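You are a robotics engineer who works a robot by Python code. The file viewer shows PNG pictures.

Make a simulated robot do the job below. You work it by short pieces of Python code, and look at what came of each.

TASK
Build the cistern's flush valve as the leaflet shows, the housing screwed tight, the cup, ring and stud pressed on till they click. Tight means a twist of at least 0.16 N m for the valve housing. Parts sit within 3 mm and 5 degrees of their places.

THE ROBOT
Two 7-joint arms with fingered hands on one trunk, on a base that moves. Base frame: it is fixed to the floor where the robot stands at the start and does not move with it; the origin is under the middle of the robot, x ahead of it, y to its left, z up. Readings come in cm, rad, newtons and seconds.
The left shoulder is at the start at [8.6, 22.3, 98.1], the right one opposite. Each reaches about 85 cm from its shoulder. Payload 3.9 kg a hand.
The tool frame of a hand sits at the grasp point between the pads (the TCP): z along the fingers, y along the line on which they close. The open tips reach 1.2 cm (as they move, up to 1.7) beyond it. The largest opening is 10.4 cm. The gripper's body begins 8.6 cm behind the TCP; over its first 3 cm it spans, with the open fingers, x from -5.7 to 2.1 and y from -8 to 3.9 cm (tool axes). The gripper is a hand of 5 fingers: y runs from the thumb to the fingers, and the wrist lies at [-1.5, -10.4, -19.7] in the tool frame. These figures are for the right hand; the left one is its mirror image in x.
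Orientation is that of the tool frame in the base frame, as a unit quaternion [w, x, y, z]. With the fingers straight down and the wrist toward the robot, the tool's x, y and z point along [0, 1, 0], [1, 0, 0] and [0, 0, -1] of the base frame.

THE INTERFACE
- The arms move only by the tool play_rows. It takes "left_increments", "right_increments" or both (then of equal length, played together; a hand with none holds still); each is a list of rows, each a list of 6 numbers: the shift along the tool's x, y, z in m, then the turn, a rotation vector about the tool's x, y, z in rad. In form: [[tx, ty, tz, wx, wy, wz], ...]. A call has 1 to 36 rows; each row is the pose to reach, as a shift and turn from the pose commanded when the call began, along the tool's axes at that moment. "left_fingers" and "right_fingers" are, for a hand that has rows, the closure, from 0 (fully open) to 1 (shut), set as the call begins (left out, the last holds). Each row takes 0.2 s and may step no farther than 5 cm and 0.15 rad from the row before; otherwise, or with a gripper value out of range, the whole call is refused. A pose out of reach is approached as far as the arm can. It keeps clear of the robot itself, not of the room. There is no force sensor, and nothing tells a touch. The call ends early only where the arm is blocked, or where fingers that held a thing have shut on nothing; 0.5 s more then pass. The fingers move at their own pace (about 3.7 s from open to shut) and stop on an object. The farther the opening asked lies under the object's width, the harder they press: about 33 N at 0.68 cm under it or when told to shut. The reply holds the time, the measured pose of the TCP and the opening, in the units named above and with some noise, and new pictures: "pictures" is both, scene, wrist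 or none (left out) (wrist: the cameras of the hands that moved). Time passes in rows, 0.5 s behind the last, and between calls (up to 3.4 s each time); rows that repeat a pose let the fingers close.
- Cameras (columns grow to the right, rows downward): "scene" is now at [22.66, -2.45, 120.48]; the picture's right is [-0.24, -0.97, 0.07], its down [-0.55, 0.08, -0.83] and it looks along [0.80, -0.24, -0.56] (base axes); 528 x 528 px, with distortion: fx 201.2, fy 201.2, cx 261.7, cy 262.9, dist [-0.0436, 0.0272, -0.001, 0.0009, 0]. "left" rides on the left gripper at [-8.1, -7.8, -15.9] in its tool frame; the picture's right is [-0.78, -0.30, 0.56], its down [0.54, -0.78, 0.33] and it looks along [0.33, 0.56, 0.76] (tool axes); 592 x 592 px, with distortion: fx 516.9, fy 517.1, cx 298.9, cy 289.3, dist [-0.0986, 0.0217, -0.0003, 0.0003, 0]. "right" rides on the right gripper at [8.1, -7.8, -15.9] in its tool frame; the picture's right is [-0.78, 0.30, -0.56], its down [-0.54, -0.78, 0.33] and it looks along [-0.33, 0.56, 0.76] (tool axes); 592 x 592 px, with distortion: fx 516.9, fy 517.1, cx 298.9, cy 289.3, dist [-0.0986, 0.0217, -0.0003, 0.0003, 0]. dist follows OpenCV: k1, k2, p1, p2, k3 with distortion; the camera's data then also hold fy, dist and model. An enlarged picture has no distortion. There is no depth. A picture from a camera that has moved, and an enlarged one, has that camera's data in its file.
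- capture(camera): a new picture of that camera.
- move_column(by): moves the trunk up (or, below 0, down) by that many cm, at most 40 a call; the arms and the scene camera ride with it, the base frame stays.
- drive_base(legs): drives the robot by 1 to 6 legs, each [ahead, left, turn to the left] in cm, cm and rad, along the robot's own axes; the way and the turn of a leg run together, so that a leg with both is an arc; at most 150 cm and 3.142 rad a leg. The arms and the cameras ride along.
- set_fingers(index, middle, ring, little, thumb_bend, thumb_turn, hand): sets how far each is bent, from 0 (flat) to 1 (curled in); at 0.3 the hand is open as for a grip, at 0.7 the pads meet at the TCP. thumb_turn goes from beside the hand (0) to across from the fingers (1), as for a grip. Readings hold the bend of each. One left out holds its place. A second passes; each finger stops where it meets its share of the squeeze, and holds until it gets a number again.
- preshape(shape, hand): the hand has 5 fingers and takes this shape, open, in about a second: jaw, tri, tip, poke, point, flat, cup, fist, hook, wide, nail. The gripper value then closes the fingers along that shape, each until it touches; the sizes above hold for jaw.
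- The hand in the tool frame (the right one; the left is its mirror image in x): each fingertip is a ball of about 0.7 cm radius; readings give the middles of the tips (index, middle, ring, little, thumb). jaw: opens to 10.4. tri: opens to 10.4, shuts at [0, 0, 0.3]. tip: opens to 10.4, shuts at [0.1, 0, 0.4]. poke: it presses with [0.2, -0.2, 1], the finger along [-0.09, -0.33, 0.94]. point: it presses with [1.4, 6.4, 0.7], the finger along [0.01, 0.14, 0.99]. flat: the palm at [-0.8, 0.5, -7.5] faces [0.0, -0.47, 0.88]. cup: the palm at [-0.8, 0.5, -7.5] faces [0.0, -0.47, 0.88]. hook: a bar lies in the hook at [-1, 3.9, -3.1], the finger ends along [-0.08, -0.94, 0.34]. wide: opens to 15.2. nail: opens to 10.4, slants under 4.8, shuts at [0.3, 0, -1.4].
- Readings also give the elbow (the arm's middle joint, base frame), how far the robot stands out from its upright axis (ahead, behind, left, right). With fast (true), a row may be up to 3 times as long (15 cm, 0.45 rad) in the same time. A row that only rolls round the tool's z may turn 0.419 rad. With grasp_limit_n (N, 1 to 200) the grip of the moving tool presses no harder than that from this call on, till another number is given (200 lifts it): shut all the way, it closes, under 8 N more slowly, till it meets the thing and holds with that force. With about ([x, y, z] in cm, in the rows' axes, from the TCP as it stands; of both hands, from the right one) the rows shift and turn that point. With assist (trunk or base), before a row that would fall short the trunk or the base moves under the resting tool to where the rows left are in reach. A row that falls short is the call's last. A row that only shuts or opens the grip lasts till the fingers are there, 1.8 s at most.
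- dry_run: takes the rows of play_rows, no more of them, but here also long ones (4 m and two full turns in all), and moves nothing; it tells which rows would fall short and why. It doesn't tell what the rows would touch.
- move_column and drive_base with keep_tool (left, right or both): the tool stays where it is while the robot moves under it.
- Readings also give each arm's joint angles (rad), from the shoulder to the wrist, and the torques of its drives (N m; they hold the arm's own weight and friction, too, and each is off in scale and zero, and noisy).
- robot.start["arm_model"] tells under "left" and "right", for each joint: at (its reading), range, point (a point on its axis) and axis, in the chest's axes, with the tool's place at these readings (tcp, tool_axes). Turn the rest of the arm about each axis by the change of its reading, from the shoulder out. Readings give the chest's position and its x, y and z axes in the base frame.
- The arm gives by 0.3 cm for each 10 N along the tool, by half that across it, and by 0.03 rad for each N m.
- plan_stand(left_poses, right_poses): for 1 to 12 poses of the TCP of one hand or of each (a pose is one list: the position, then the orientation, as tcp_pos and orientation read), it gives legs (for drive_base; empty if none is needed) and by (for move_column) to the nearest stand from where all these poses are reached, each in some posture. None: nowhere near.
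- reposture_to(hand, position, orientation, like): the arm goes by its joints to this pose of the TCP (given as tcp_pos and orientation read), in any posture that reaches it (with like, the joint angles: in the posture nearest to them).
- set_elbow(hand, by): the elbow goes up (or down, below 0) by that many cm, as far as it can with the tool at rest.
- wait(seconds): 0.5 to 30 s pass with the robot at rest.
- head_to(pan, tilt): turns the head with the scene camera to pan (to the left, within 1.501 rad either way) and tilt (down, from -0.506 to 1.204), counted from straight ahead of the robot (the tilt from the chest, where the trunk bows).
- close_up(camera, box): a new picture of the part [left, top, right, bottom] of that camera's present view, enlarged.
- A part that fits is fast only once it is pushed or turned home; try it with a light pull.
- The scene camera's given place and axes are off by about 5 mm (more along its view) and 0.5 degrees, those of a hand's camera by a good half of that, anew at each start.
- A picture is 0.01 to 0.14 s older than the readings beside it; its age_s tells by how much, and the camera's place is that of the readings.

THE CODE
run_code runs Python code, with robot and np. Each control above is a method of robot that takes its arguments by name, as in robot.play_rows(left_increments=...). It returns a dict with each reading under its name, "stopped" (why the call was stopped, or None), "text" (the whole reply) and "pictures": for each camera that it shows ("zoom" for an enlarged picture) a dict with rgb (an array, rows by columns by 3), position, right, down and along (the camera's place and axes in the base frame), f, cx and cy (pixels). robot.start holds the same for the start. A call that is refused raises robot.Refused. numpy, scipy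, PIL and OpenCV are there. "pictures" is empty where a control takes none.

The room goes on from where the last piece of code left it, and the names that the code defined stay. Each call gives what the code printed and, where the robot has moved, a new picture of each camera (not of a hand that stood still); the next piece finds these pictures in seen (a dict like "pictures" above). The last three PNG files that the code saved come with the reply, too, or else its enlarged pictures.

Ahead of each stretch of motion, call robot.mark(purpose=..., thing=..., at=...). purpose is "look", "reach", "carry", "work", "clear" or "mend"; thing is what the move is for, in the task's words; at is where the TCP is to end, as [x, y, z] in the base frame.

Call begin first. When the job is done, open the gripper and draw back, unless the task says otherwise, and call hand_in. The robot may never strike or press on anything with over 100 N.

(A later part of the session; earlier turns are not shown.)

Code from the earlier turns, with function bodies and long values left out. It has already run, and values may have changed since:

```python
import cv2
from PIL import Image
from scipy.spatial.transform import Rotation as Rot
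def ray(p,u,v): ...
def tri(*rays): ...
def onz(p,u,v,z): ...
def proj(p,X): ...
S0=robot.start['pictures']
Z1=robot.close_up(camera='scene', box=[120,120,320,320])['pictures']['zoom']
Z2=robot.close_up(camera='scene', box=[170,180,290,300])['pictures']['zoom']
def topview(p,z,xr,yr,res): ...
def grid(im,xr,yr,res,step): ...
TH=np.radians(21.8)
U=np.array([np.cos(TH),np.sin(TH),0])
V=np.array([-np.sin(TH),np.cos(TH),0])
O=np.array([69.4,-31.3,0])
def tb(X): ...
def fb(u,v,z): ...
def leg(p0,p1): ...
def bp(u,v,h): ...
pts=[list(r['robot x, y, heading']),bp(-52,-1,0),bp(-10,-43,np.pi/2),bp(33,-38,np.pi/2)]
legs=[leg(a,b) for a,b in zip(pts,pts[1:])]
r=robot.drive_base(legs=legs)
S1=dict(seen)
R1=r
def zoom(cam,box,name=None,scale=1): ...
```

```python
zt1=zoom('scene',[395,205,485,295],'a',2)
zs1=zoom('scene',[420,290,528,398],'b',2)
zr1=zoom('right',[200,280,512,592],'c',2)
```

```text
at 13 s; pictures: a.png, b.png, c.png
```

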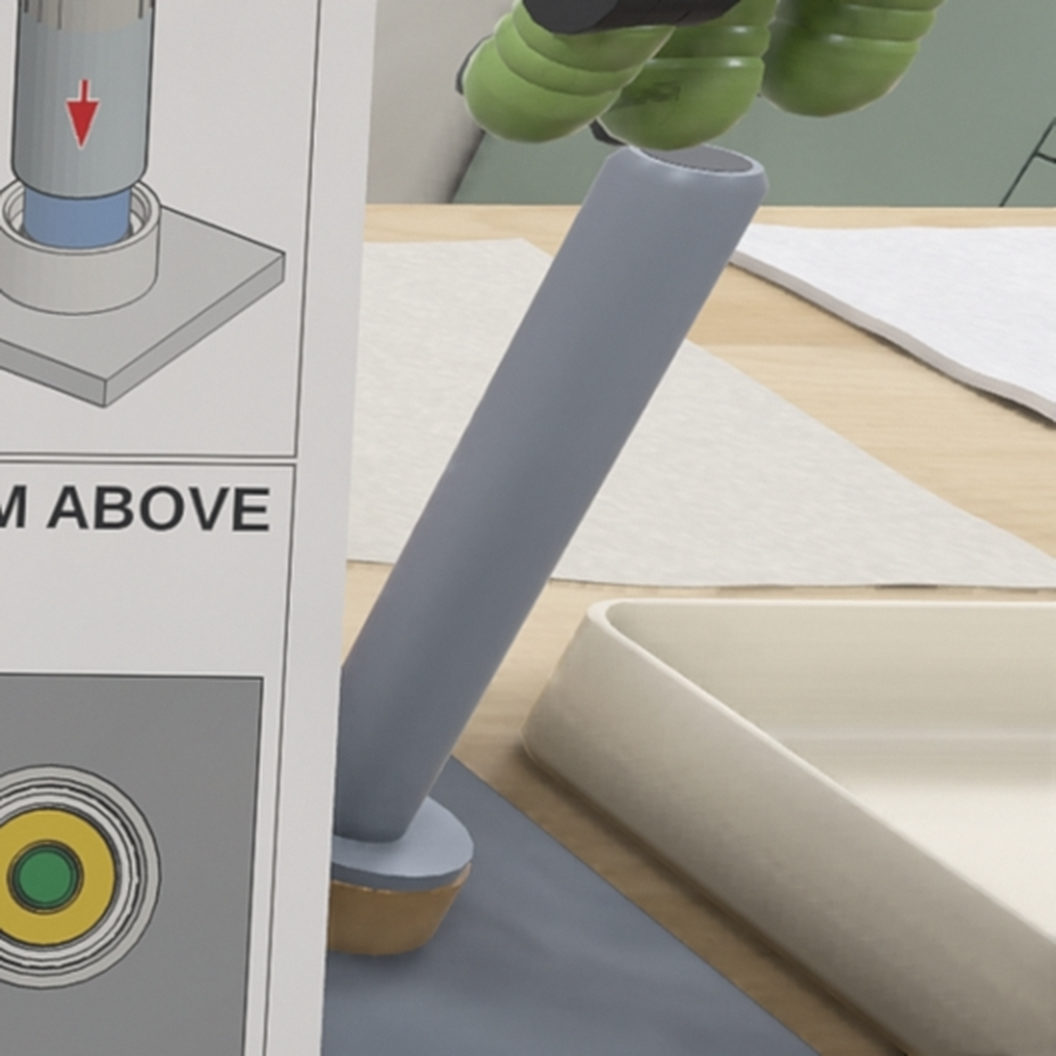

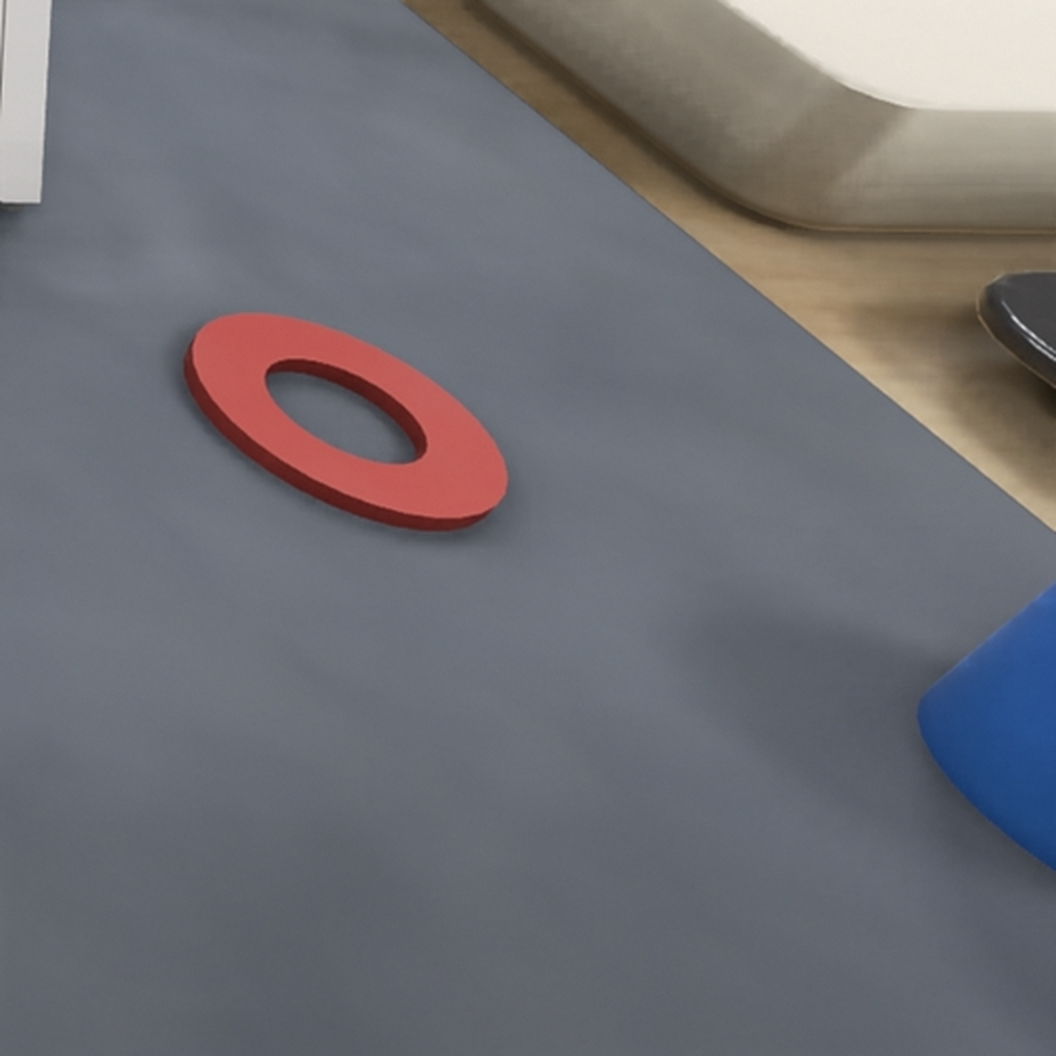

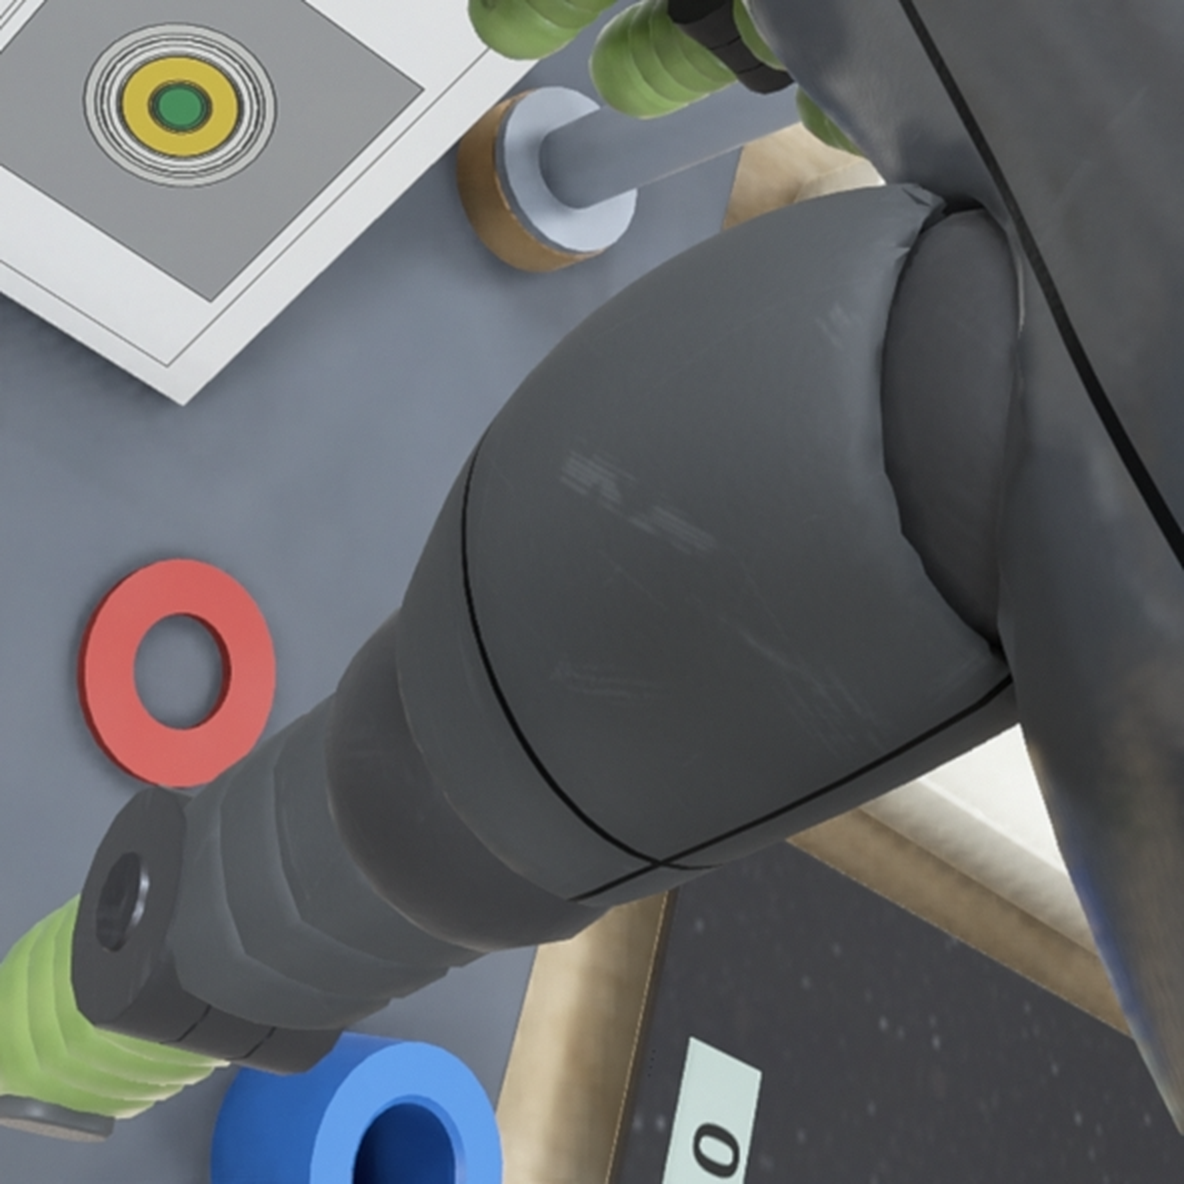

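```python
zb1=zoom('scene',[140,235,230,325],'a',2)
zc1=zoom('scene',[85,310,175,400],'b',2)
zl1=zoom('left',[452,217,572,337],'c',2)
```

```text
at 13 s; pictures: a.png, b.png, c.png
```

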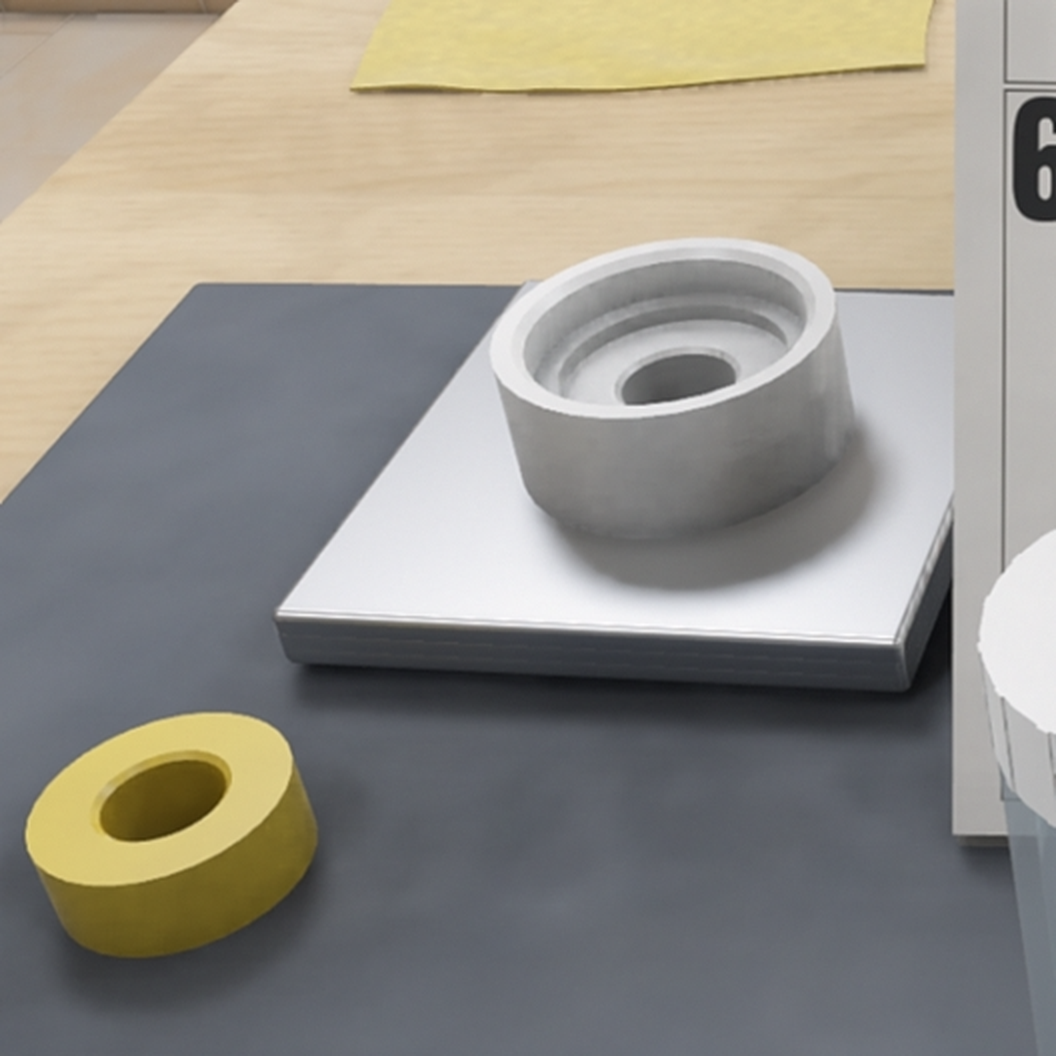

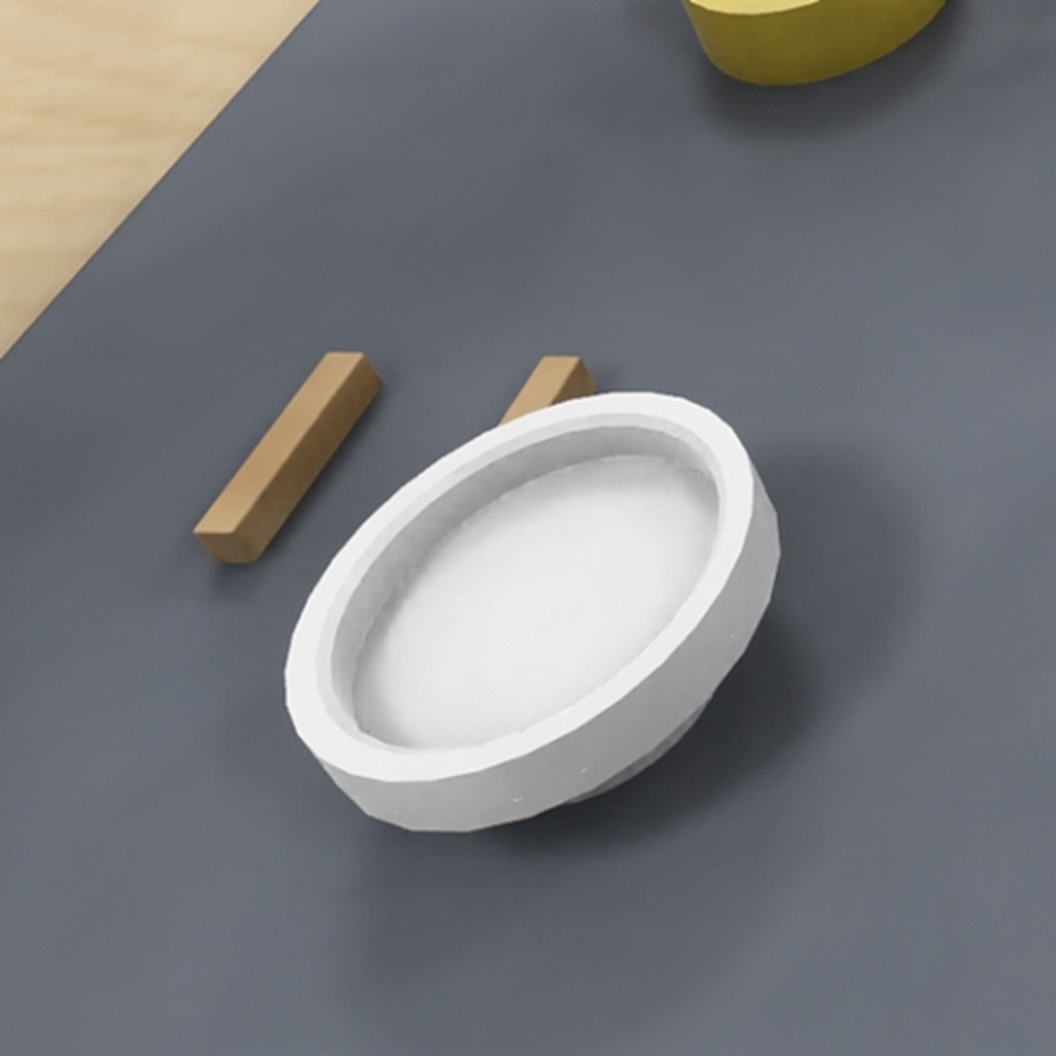

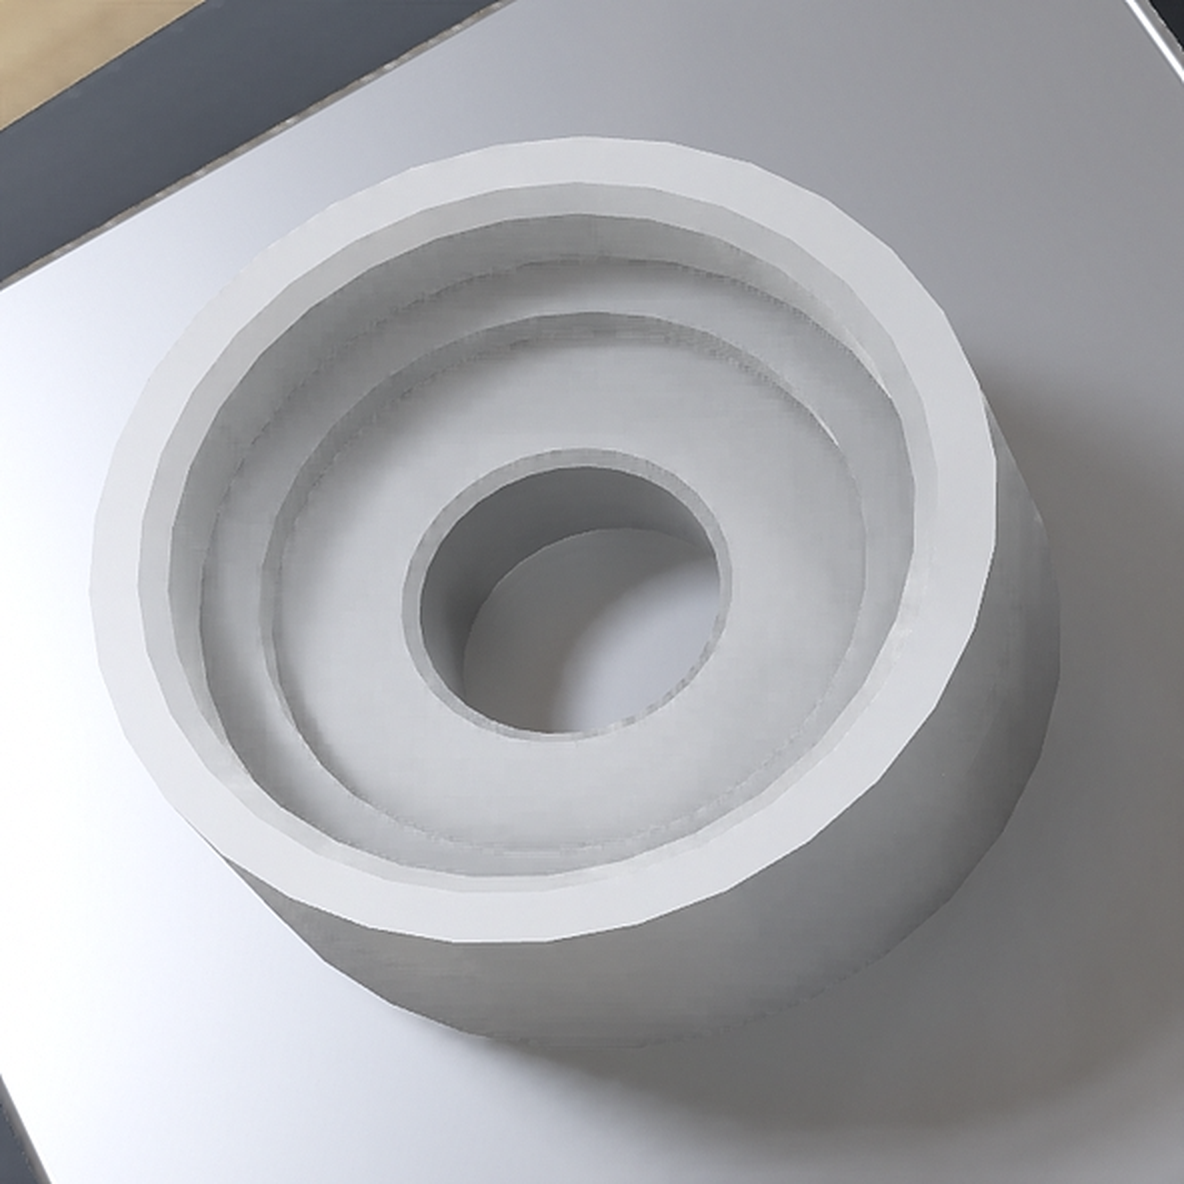

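```python
from scipy.optimize import least_squares
from scipy import ndimage as ndi
RT=np.array([U,V,[0,0,1.]])   # base -> table axes
def T(X): return RT@(np.array(X,float)-O)
def B(X): return RT.T@np.array(X,float)+O
CAL={k:np.zeros(6) for k in ('scene','left','right')}
def cam(p,cal=None):
    c=(cal or CAL)[p['cam']]
    R=np.array([p['right'],p['down'],p['along']]).T
    u_,_,vt=np.linalg.svd(R); R=u_@vt
    pos=p['position']+R@c[3:]
    R=R@Rot.from_rotvec(c[:3]).as_matrix()
    return T(pos),RT@R
def pj(p,X,cal=None):
    o,R=cam(p,cal); c=(np.atleast_2d(X)-o)@R
    x=c[:,0]/c[:,2];y=c[:,1]/c[:,2]
    d=p.get('dist')
    if d is not None:
        r2=x*x+y*y;k=1+d[0]*r2+d[1]*r2*r2
        x,y=x*k+2*d[2]*x*y+d[3]*(r2+2*x*x), y*k+d[2]*(r2+2*y*y)+2*d[3]*x*y
    return np.stack([p['cx']+p['f']*x,p['cy']+p.get('fy',p['f'])*y],1)
def ry(p,u,v,cal=None):
    o,R=cam(p,cal)
    K=np.array([[p['f'],0,p['cx']],[0,p.get('fy',p['f']),p['cy']],[0,0,1.]])
    d=p.get('dist'); d=np.zeros(5) if d is None else np.array(d,float)
    x=cv2.undistortPointsIter(np.array([[[u,v]]],float),K,d,None,None,(3,100,1e-9))[0,0]
    w=R@np.array([x[0],x[1],1]); return o,w/np.linalg.norm(w)
def oz(p,u,v,z):
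    o,d=ry(p,u,v); return o+d*(z-o[2])/d[2]
def zoom(camn,box,name=None,scale=1):
    p=robot.close_up(camera=camn, box=[int(b) for b in box])['pictures']['zoom']; p['cam']=camn
    if name: save(p,name,scale)
    return p
def save(p,name,scale=2):
    im=Image.fromarray(p['rgb'])
    if scale!=1: im=im.resize((int(im.width*scale),int(im.height*scale)),Image.LANCZOS)
    im.save(name+'.png')
def cap(camn):
    p=robot.capture(camera=camn)['pictures'][camn]; p['cam']=camn; return p
def zat(camn,X,size,name=None,scale=2):
    p=cap(camn); W=p['rgb'].shape[0]
    X=np.array(X,float)
    pts=pj(p,[X+np.array(d)*size/2 for d in [(1,0,0),(-1,0,0),(0,1,0),(0,-1,0),(0,0,1),(0,0,-1),(.7,.7,0),(-.7,-.7,0),(.7,-.7,0),(-.7,.7,0)]])
    c=pj(p,X)[0]; h=int(np.ceil(min(W/2,max(np.abs(pts-c).max(),W/12))))
    c=np.clip(np.round(c),h,W-h)
    return zoom(camn,[c[0]-h,c[1]-h,c[0]+h,c[1]+h],name,scale)
for k in S1: S1[k]['cam']=k
for k in S0: S0[k]['cam']=k
for p in (zt1,zs1,zb1,zc1,Z1,Z2): p['cam']='scene'
zr1['cam']='right'; zl1['cam']='left'
h=lambda a,b:((a-.5)/2,(b-.5)/2)
print('base top',tri(ry(zb1,*h(663,328)),ry(zl1,*h(543,540))))
print('base hole',tri(ry(zb1,*h(678,380)),ry(zl1,*h(568,595))))
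print('seal',tri(ry(zs1,*h(346,412)),ry(zr1,*h(182,672))))
print('ring',tri(ry(zb1,*h(162,797)),ry(S1['left'],513,444)), T([71.286,-11.344,92.06]))
print('leaflet corner',tri(ry(zs1,*h(41,202)),ry(zr1,*h(184,405))))
zy1=zat('left',[9,18,91],5,'a')
zh1=zoom('scene',[198,265,288,355],'b',2)
zg1=zoom('scene',[180,325,270,415],'c',2)
zsr1=zoom('right',[196,414,296,514])
ztr1=zoom('right',[300,275,400,375])
zfr1=zoom('right',[245,492,345,592])
zLs1=zoom('scene',[330,160,430,260]); zLs2=zoom('scene',[330,225,430,325]); zLs3=zoom('scene',[218,160,318,260])
zLr1=zoom('right',[0,0,300,300]); zLr2=zoom('right',[270,0,550,280]); zLr3=zoom('right',[130,180,350,400])
zp1=zoom('left',[392,185,592,392])
```

```text
base top (array([16.992, 28.181, 94.143]), [np.float64(0.3021876491352555), np.float64(0.30218764913526514)])
base hole (array([16.953, 28.344, 92.676]), [np.float64(0.35557233717489645), np.float64(0.3555723371748951)])
seal (array([67.799, 11.572, 91.091]), [np.float64(0.058292487542402203), np.float64(0.058292487542379826)])
ring (array([10.798, 16.988, 91.309]), [np.float64(0.3611071776327169), np.float64(0.361107177632713)]) [ 9.162 17.828 92.06 ]
leaflet corner (array([65.423, 16.615, 91.206]), [np.float64(0.026117159140991896), np.float64(0.026117159140975746)])
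at 13 s; pictures: a.png, b.png, c.png
```

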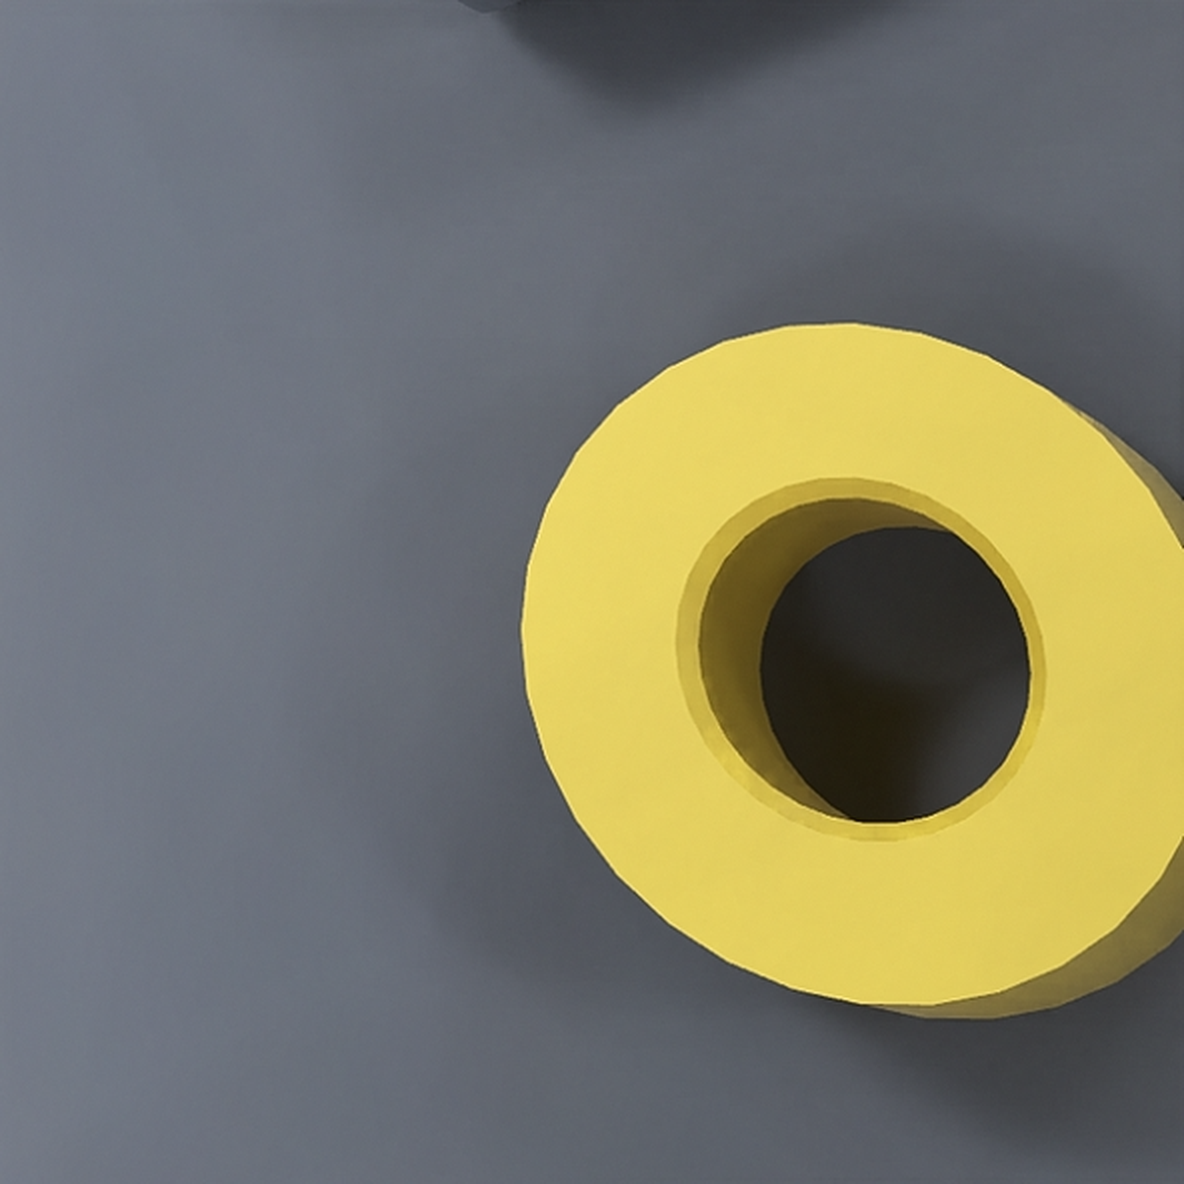

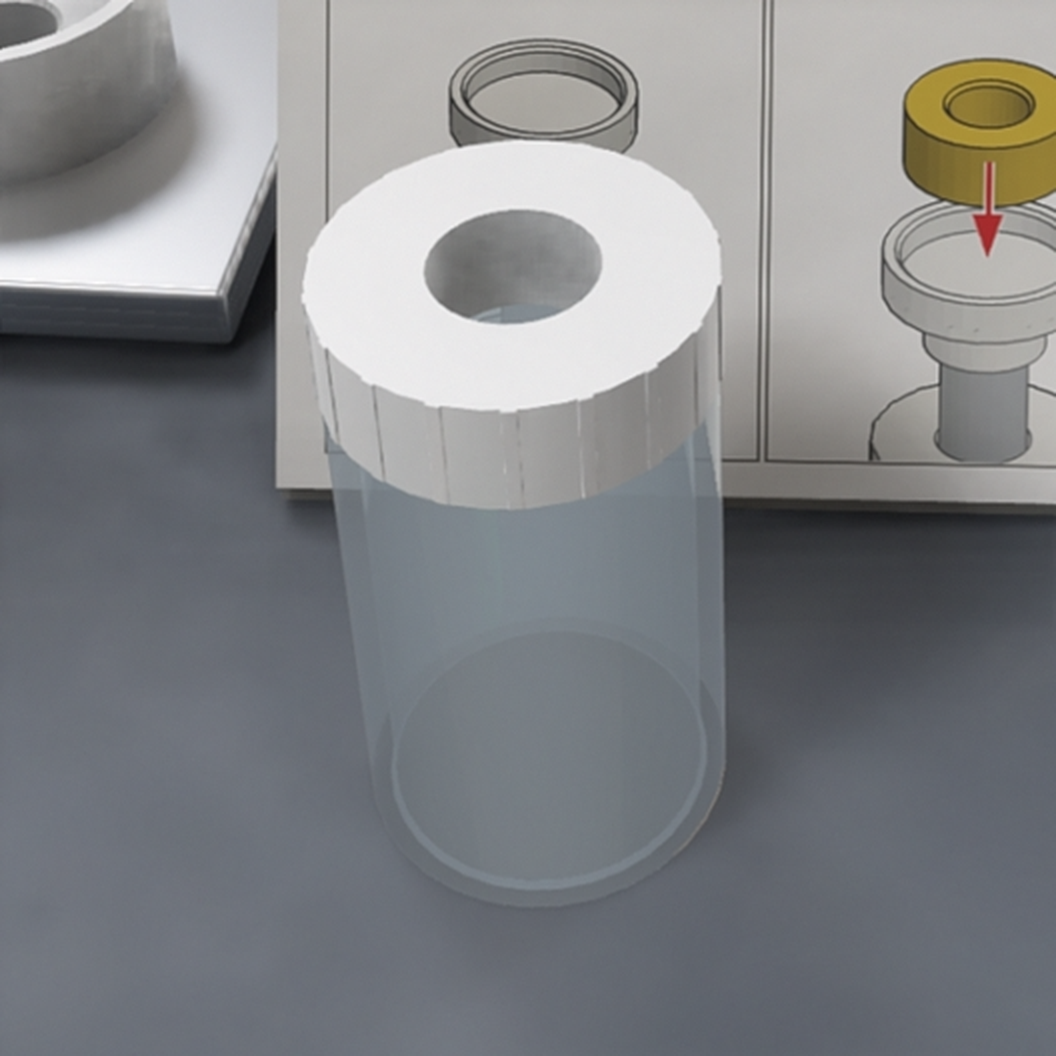

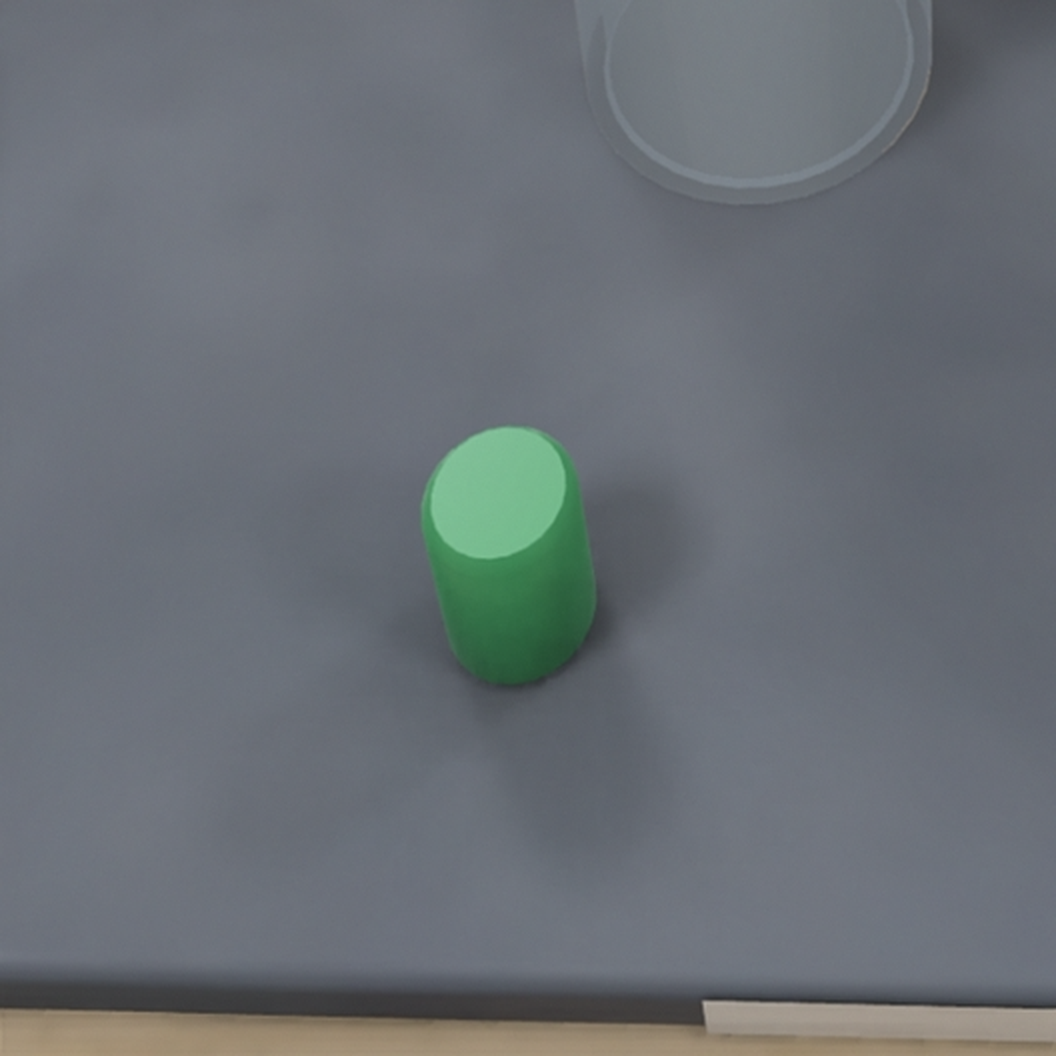

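```python
AM=robot.start['arm_model']
def fk(hand,q,full=False):
    m=AM[hand]; R=np.eye(3); t=np.zeros(3); P=[];A=[]
    for i in range(7):
        a=np.array(m['axis'][i]); a=a/np.linalg.norm(a); p=np.array(m['point'][i])
        P.append(R@p+t);A.append(R@a)
        Ri=Rot.from_rotvec(a*(q[i]-m['at'][i])).as_matrix()
        t=t+R@(p-Ri@p); R=R@Ri
    pos=R@np.array(m['tcp'])+t; Rt=R@np.array(m['tool_axes']).T
    return (pos,Rt,np.array(P),np.array(A)) if full else (pos,Rt)
def chest(r): return T(r['chest position']), RT@np.array(r['chest axes']).T
def q2R(q): return Rot.from_quat([q[1],q[2],q[3],q[0]]).as_matrix()
def R2q(R):
    x=Rot.from_matrix(R).as_quat(); return [float(x[3]),float(x[0]),float(x[1]),float(x[2])]
def pose(r,hand): return T(r[hand+'_tcp_pos']), RT@q2R(r[hand+'_orientation'])
RD=np.array([[-1,0,0],[0,1,0],[0,0,-1.]]).T
def ori(yaw=0,pitch=0,roll=0):
    # yaw about vertical (left +), pitch: fingertips tilt forward (about tool x), roll about tool y
    return Rot.from_euler('z',yaw,degrees=True).as_matrix()@RD@Rot.from_euler('x',-pitch,degrees=True).as_matrix()@Rot.from_euler('y',roll,degrees=True).as_matrix()
def ik(hand,p,R,ch,q0):
    pc=ch[1].T@(np.array(p)-ch[0]); Rc=ch[1].T@R
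    lo,hi=np.array(AM[hand]['range']).T
    q0=np.clip(q0,lo+.01,hi-.01)
    def f(q):
        a,b=fk(hand,q)
        return np.r_[a-pc,20*Rot.from_matrix(b@Rc.T).as_rotvec(),0.05*((q-(lo+hi)/2)/((hi-lo)/2))**3]
    s=least_squares(f,q0,bounds=(lo,hi)); return s.x,np.linalg.norm(s.fun[:6])
ch=chest(R1)
for hd in ('left','right'):
    a,b=fk(hd,R1[hd+'_joint angles']); print(ch[1]@a+ch[0],pose(R1,hd)[0]); print(pose(R1,hd)[1])
print(ch)
print('tube flange',tri(ry(zt1,*h(372,825)),ry(zr1,*h(572,170))))
o,d=ry(zt1,*h(690,160)); 
for z in (104,105,106,107): print(oz(zt1,*h(690,160),z))
print('float',oz(zr1,*h(405,1160),94))
for n,(u,v) in dict(TL=(221,163),TR=(428,163)).items(): print(n,[oz(S1['scene'],u,v,z) for z in (115,116)])
print(tri(ry(S1['scene'],428,163),ry(S1['right'],536,109)))
def P7(p,R): return [float(x) for x in B(p)]+R2q(RT.T@R)
print(robot.plan_stand(right_poses=[P7([67.8,11.6,91.5],ori(0)),P7([72,27,106],ori(0)),P7([17,28,95],ori(30)),P7([17,28,112],ori(30)),P7([76,4,93],ori(0))],
   left_poses=[P7([17,28,118],ori(0)),P7([17,28,101],ori(0)),P7([30,12,100],ori(0)),P7([13,4,92],ori(0))])['text'])
```

```text
[  8.854  17.12  117.174] [  8.911  17.459 117.04 ]
[[-1.    -0.026 -0.002]
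 [-0.026  1.    -0.002]
 [ 0.002 -0.002 -1.   ]]
[ 58.947   8.699 112.121] [ 58.847   8.989 111.99 ]
[[-1.    -0.026 -0.003]
 [-0.026  1.    -0.004]
 [ 0.003 -0.004 -1.   ]]
(array([ 34.943, -30.498,  99.1  ]), array([[-0.026, -1.   , -0.006],
       [ 0.963, -0.027,  0.268],
       [-0.268,  0.001,  0.963]]))
tube flange (array([72.362, 26.93 , 92.586]), [np.float64(0.21616342454175724), np.float64(0.21616342454174847)])
[ 78.572  34.026 104.   ]
[ 75.92   31.241 105.   ]
[ 73.268  28.456 106.   ]
[ 70.615  25.671 107.   ]
float [74.585  4.755 94.   ]
TL [array([ 23.293,  40.207, 115.   ]), array([ 25.252,  30.917, 116.   ])]
TR [array([ 73.045,  41.872, 115.   ]), array([ 66.214,  32.288, 116.   ])]
(array([ 65.885,  31.718, 116.016]), [np.float64(0.0741366537213098), np.float64(0.07413665372130794)])
legs: [[7.5, 15.0, 0.0]]
by: 20.0
at 13 s; pictures: scene
```

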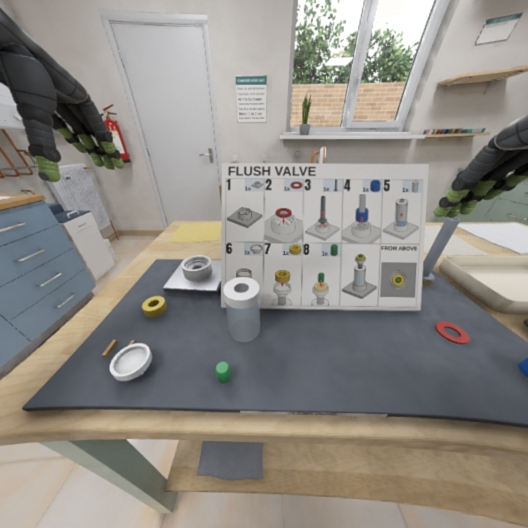

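```python
def show(r,hands=('left','right')):
    print('t',r['t'],'stopped',r['stopped'],{k:r[k] for k in r if k not in robot.start})
    for hd in hands:
        p,R=pose(r,hd)
        print(hd,p,'ypr',np.round((Rot.from_matrix(RD.T@R).as_euler('ZXY',degrees=True))*[-1,-1,1],2),'w',r[hd+'_width'],r[hd+'_shape'],'bend',r[hd+'_bend'])
        print('  tips',np.array(r[hd+'_fingertips']).tolist()); print('  q',r[hd+'_joint angles'],'tau',r[hd+'_joint torques'],'elbow',T(r[hd+'_elbow']))
    print('chest',chest(r)[0],np.array(r['chest axes'])[0],'trunk',r['trunk travel left (down, up)'],'base',T(list(r['robot x, y, heading'][:2])+[0])[:2],r['robot x, y, heading'][2])
def mark(purpose,thing,p): robot.mark(purpose=purpose,thing=thing,at=[float(x) for x in B(p)])
mark('reach','red seal of the flush valve',[67.8,11.6,91.5])
r=robot.move_column(by=20,keep_tool='both'); show(r); R2=r
```

```text
t 16.6 stopped None {}
left [  8.699  17.415 116.97 ] ypr [ 1.52 -0.11  0.02] w 10.36 jaw bend [0.3, 0.3, 0.3, 0.3, 0.3, 0.97]
  tips [[-0.59, 5.86, 0.29], [1.07, 5.84, 0.42], [2.81, 5.98, 0.03], [4.33, 5.69, -1.85], [0.02, -5.93, 0.22]]
  q [1.698, 0.857, -1.171, 1.693, 1.227, -1.588, 0.763] tau [15.36, -0.29, 5.41, -1.25, -0.5, 0.42, -0.03] elbow [-11.418 -12.256 122.84 ]
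right [ 58.776   8.974 111.86 ] ypr [ 1.52 -0.11  0.02] w 10.37 jaw bend [0.3, 0.3, 0.3, 0.3, 0.3, 0.97]
  tips [[0.63, 5.73, 0.3], [-1.06, 5.91, 0.39], [-2.84, 5.93, -0.1], [-4.32, 5.69, -1.89], [-0.1, -5.92, 0.16]]
  q [1.775, 1.119, -1.36, 2.135, 1.293, -1.501, 1.002] tau [10.46, -1.08, 6.99, -1.35, -0.49, 0.3, 0.02] elbow [ 85.535 -16.645 123.16 ]
chest [ 34.936 -37.517 119.98 ] [-0.396  0.918 -0.024] trunk [-31.6, 7.6] base [ 34.826 -35.395] 1.98
at 17 s; pictures: scene
```

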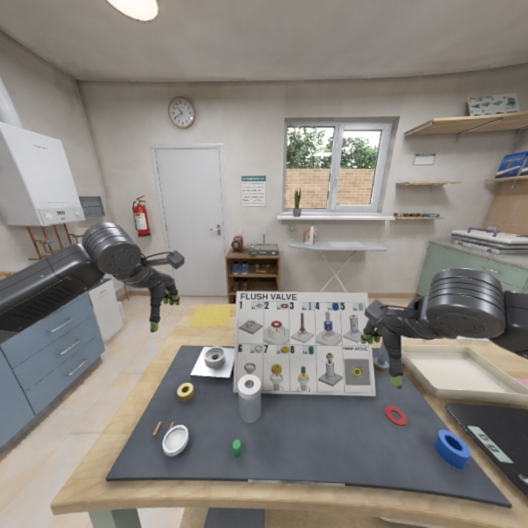

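```python
S2=cap('scene'); print(cam(S2))
z2=[zoom('scene',b) for b in ([165,330,255,420],[130,400,220,490],[205,370,295,460],[230,285,320,375],[295,285,385,375],[330,345,420,435],[400,400,490,490])]
save(z2[0],'a'); save(z2[6],'b')
zoom('scene',[60,200,200,340],'c',2)
ch=chest(R2)
def test(hand,L,du,dv,dz=0):
    c=(ch[0]+np.array([du,dv,dz]),ch[1])
    for n,p,R in L:
        q,e=ik(hand,p,R,c,np.array(R2[hand+'_joint angles']))
        el=c[1]@fk(hand,q,True)[2][3]+c[0]
        print('  ',hand,n,np.round(q,2),'err %.2f'%e,'elbow',np.round(el))
LR=[('seal',[67.8,11.6,91.5],ori(0)),('tube',[72.5,27.5,105],ori(-20)),('tube p30',[72.5,27.5,105],ori(-20,30)),('base seal',[17,28,95],ori(35)),('base tube',[17,28,111],ori(35)),('float',[75,4,93],ori(0))]
LL=[('hous hi',[17,28,118],ori(-20)),('screw+60',[17,28,101],ori(60)),('screw+30',[17,28,101],ori(30)),('screw-60',[17,28,101],ori(-60)),('screw-120',[17,28,101],ori(-120)),('hous',[30,12,100],ori(-20)),('cup',[13,4,92],ori(-20)),('stud',[27,4,92],ori(-20))]
for du,dv in ((-12,4),(-15,7)):
    print(du,dv); test('right',LR,du,dv); test('left',LL,du,dv)
```

```text
(array([ 34.651, -25.33 , 145.26 ]), array([[ 1.   ,  0.008, -0.025],
       [ 0.026, -0.319,  0.948],
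       [-0.   , -0.948, -0.319]]))
-12 4
   right seal [ 0.4   1.59 -0.67  1.91  1.15 -0.7   0.56] err 0.00 elbow [ 78. -27. 120.]
   right tube [ 1.48  1.12 -1.23  1.28  1.13 -1.22  0.54] err 0.00 elbow [ 73. -12. 119.]
   right tube p30 [ 0.81  1.28 -0.71  1.71  0.49 -0.86  1.  ] err 0.00 elbow [ 76. -20. 113.]
   right base seal [ 1.36  0.2  -1.35  1.22  1.02 -1.06  0.46] err 0.00 elbow [ 49.   3. 113.]
   right base tube [ 1.71  0.19 -1.4   1.17  1.34 -1.2   0.43] err 0.00 elbow [ 48.   3. 124.]
   right float [ 0.78  1.88 -1.21  1.92  1.52 -0.45  0.19] err 0.00 elbow [ 77. -33. 126.]
   left hous hi [ 1.87  0.35 -1.44  1.25  1.41 -1.31  0.56] err 0.00 elbow [-10.  -0. 129.]
   left screw+60 [ 1.75 -0.02 -1.85  0.98  1.27 -1.7   1.99] err 0.00 elbow [  2.   2. 124.]
   left screw+30 [ 1.71  0.19 -1.73  1.3   1.07 -1.5   1.65] err 0.00 elbow [ -4.   2. 123.]
   left screw-60 [ 1.42  0.38 -1.21  1.16  1.52 -1.16 -0.37] err 0.00 elbow [-11.   0. 115.]
   left screw-120 [ 1.6  -0.09 -1.33  0.13  1.95 -1.74 -1.83] err 1.54 elbow [  5.   2. 120.]
   left hous [ 1.66  0.21 -1.65  1.85  0.99 -1.32  1.37] err 0.00 elbow [ -5.   2. 122.]
   left cup [ 1.23  0.8  -1.52  2.37  0.64 -1.37  1.24] err 0.00 elbow [-22.  -8. 111.]
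   left stud [ 1.45  0.28 -1.74  2.13  0.7  -1.45  1.58] err 0.00 elbow [ -7.   1. 115.]
-15 7
   right seal [ 0.5   1.73 -0.89  1.92  1.25 -0.54  0.49] err 0.00 elbow [ 75. -26. 124.]
   right tube [ 1.43  1.22 -1.19  1.34  1.17 -1.21  0.49] err 0.00 elbow [ 72. -12. 119.]
   right tube p30 [ 0.57  1.39 -0.51  1.74  0.54 -0.78  1.  ] err 0.00 elbow [ 74. -20. 115.]
   right base seal [ 1.34  0.33 -1.36  1.44  1.   -1.1   0.55] err 0.00 elbow [ 50.   5. 112.]
   right base tube [ 1.72  0.32 -1.42  1.39  1.34 -1.21  0.53] err 0.00 elbow [ 50.   5. 124.]
   right float [ 0.98  1.95 -1.41  1.89  1.71 -0.46 -0.07] err 0.00 elbow [ 74. -33. 126.]
   left hous hi [ 1.9   0.34 -1.48  1.36  1.41 -1.32  0.7 ] err 0.00 elbow [-12.   2. 130.]
   left screw+60 [ 1.79 -0.06 -1.89  1.07  1.35 -1.71  2.1 ] err 0.00 elbow [  1.   5. 126.]
   left screw+30 [ 1.76  0.14 -1.78  1.38  1.13 -1.53  1.76] err 0.00 elbow [ -6.   5. 125.]
   left screw-60 [ 1.42  0.39 -1.25  1.31  1.48 -1.14 -0.21] err 0.00 elbow [-14.   3. 115.]
   left screw-120 [ 1.55 -0.07 -1.2   0.3   1.84 -1.75 -1.69] err 0.00 elbow [  1.   5. 119.]
   left hous [ 1.7   0.11 -1.68  1.87  1.   -1.35  1.48] err 0.00 elbow [ -5.   5. 123.]
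   left cup [ 1.31  0.68 -1.65  2.43  0.6  -1.46  1.42] err 0.00 elbow [-22.  -2. 112.]
   left stud [ 1.5   0.14 -1.79  2.13  0.72 -1.5   1.71] err 0.00 elbow [ -6.   5. 116.]
at 17 s; pictures: a.png, b.png, c.png
```

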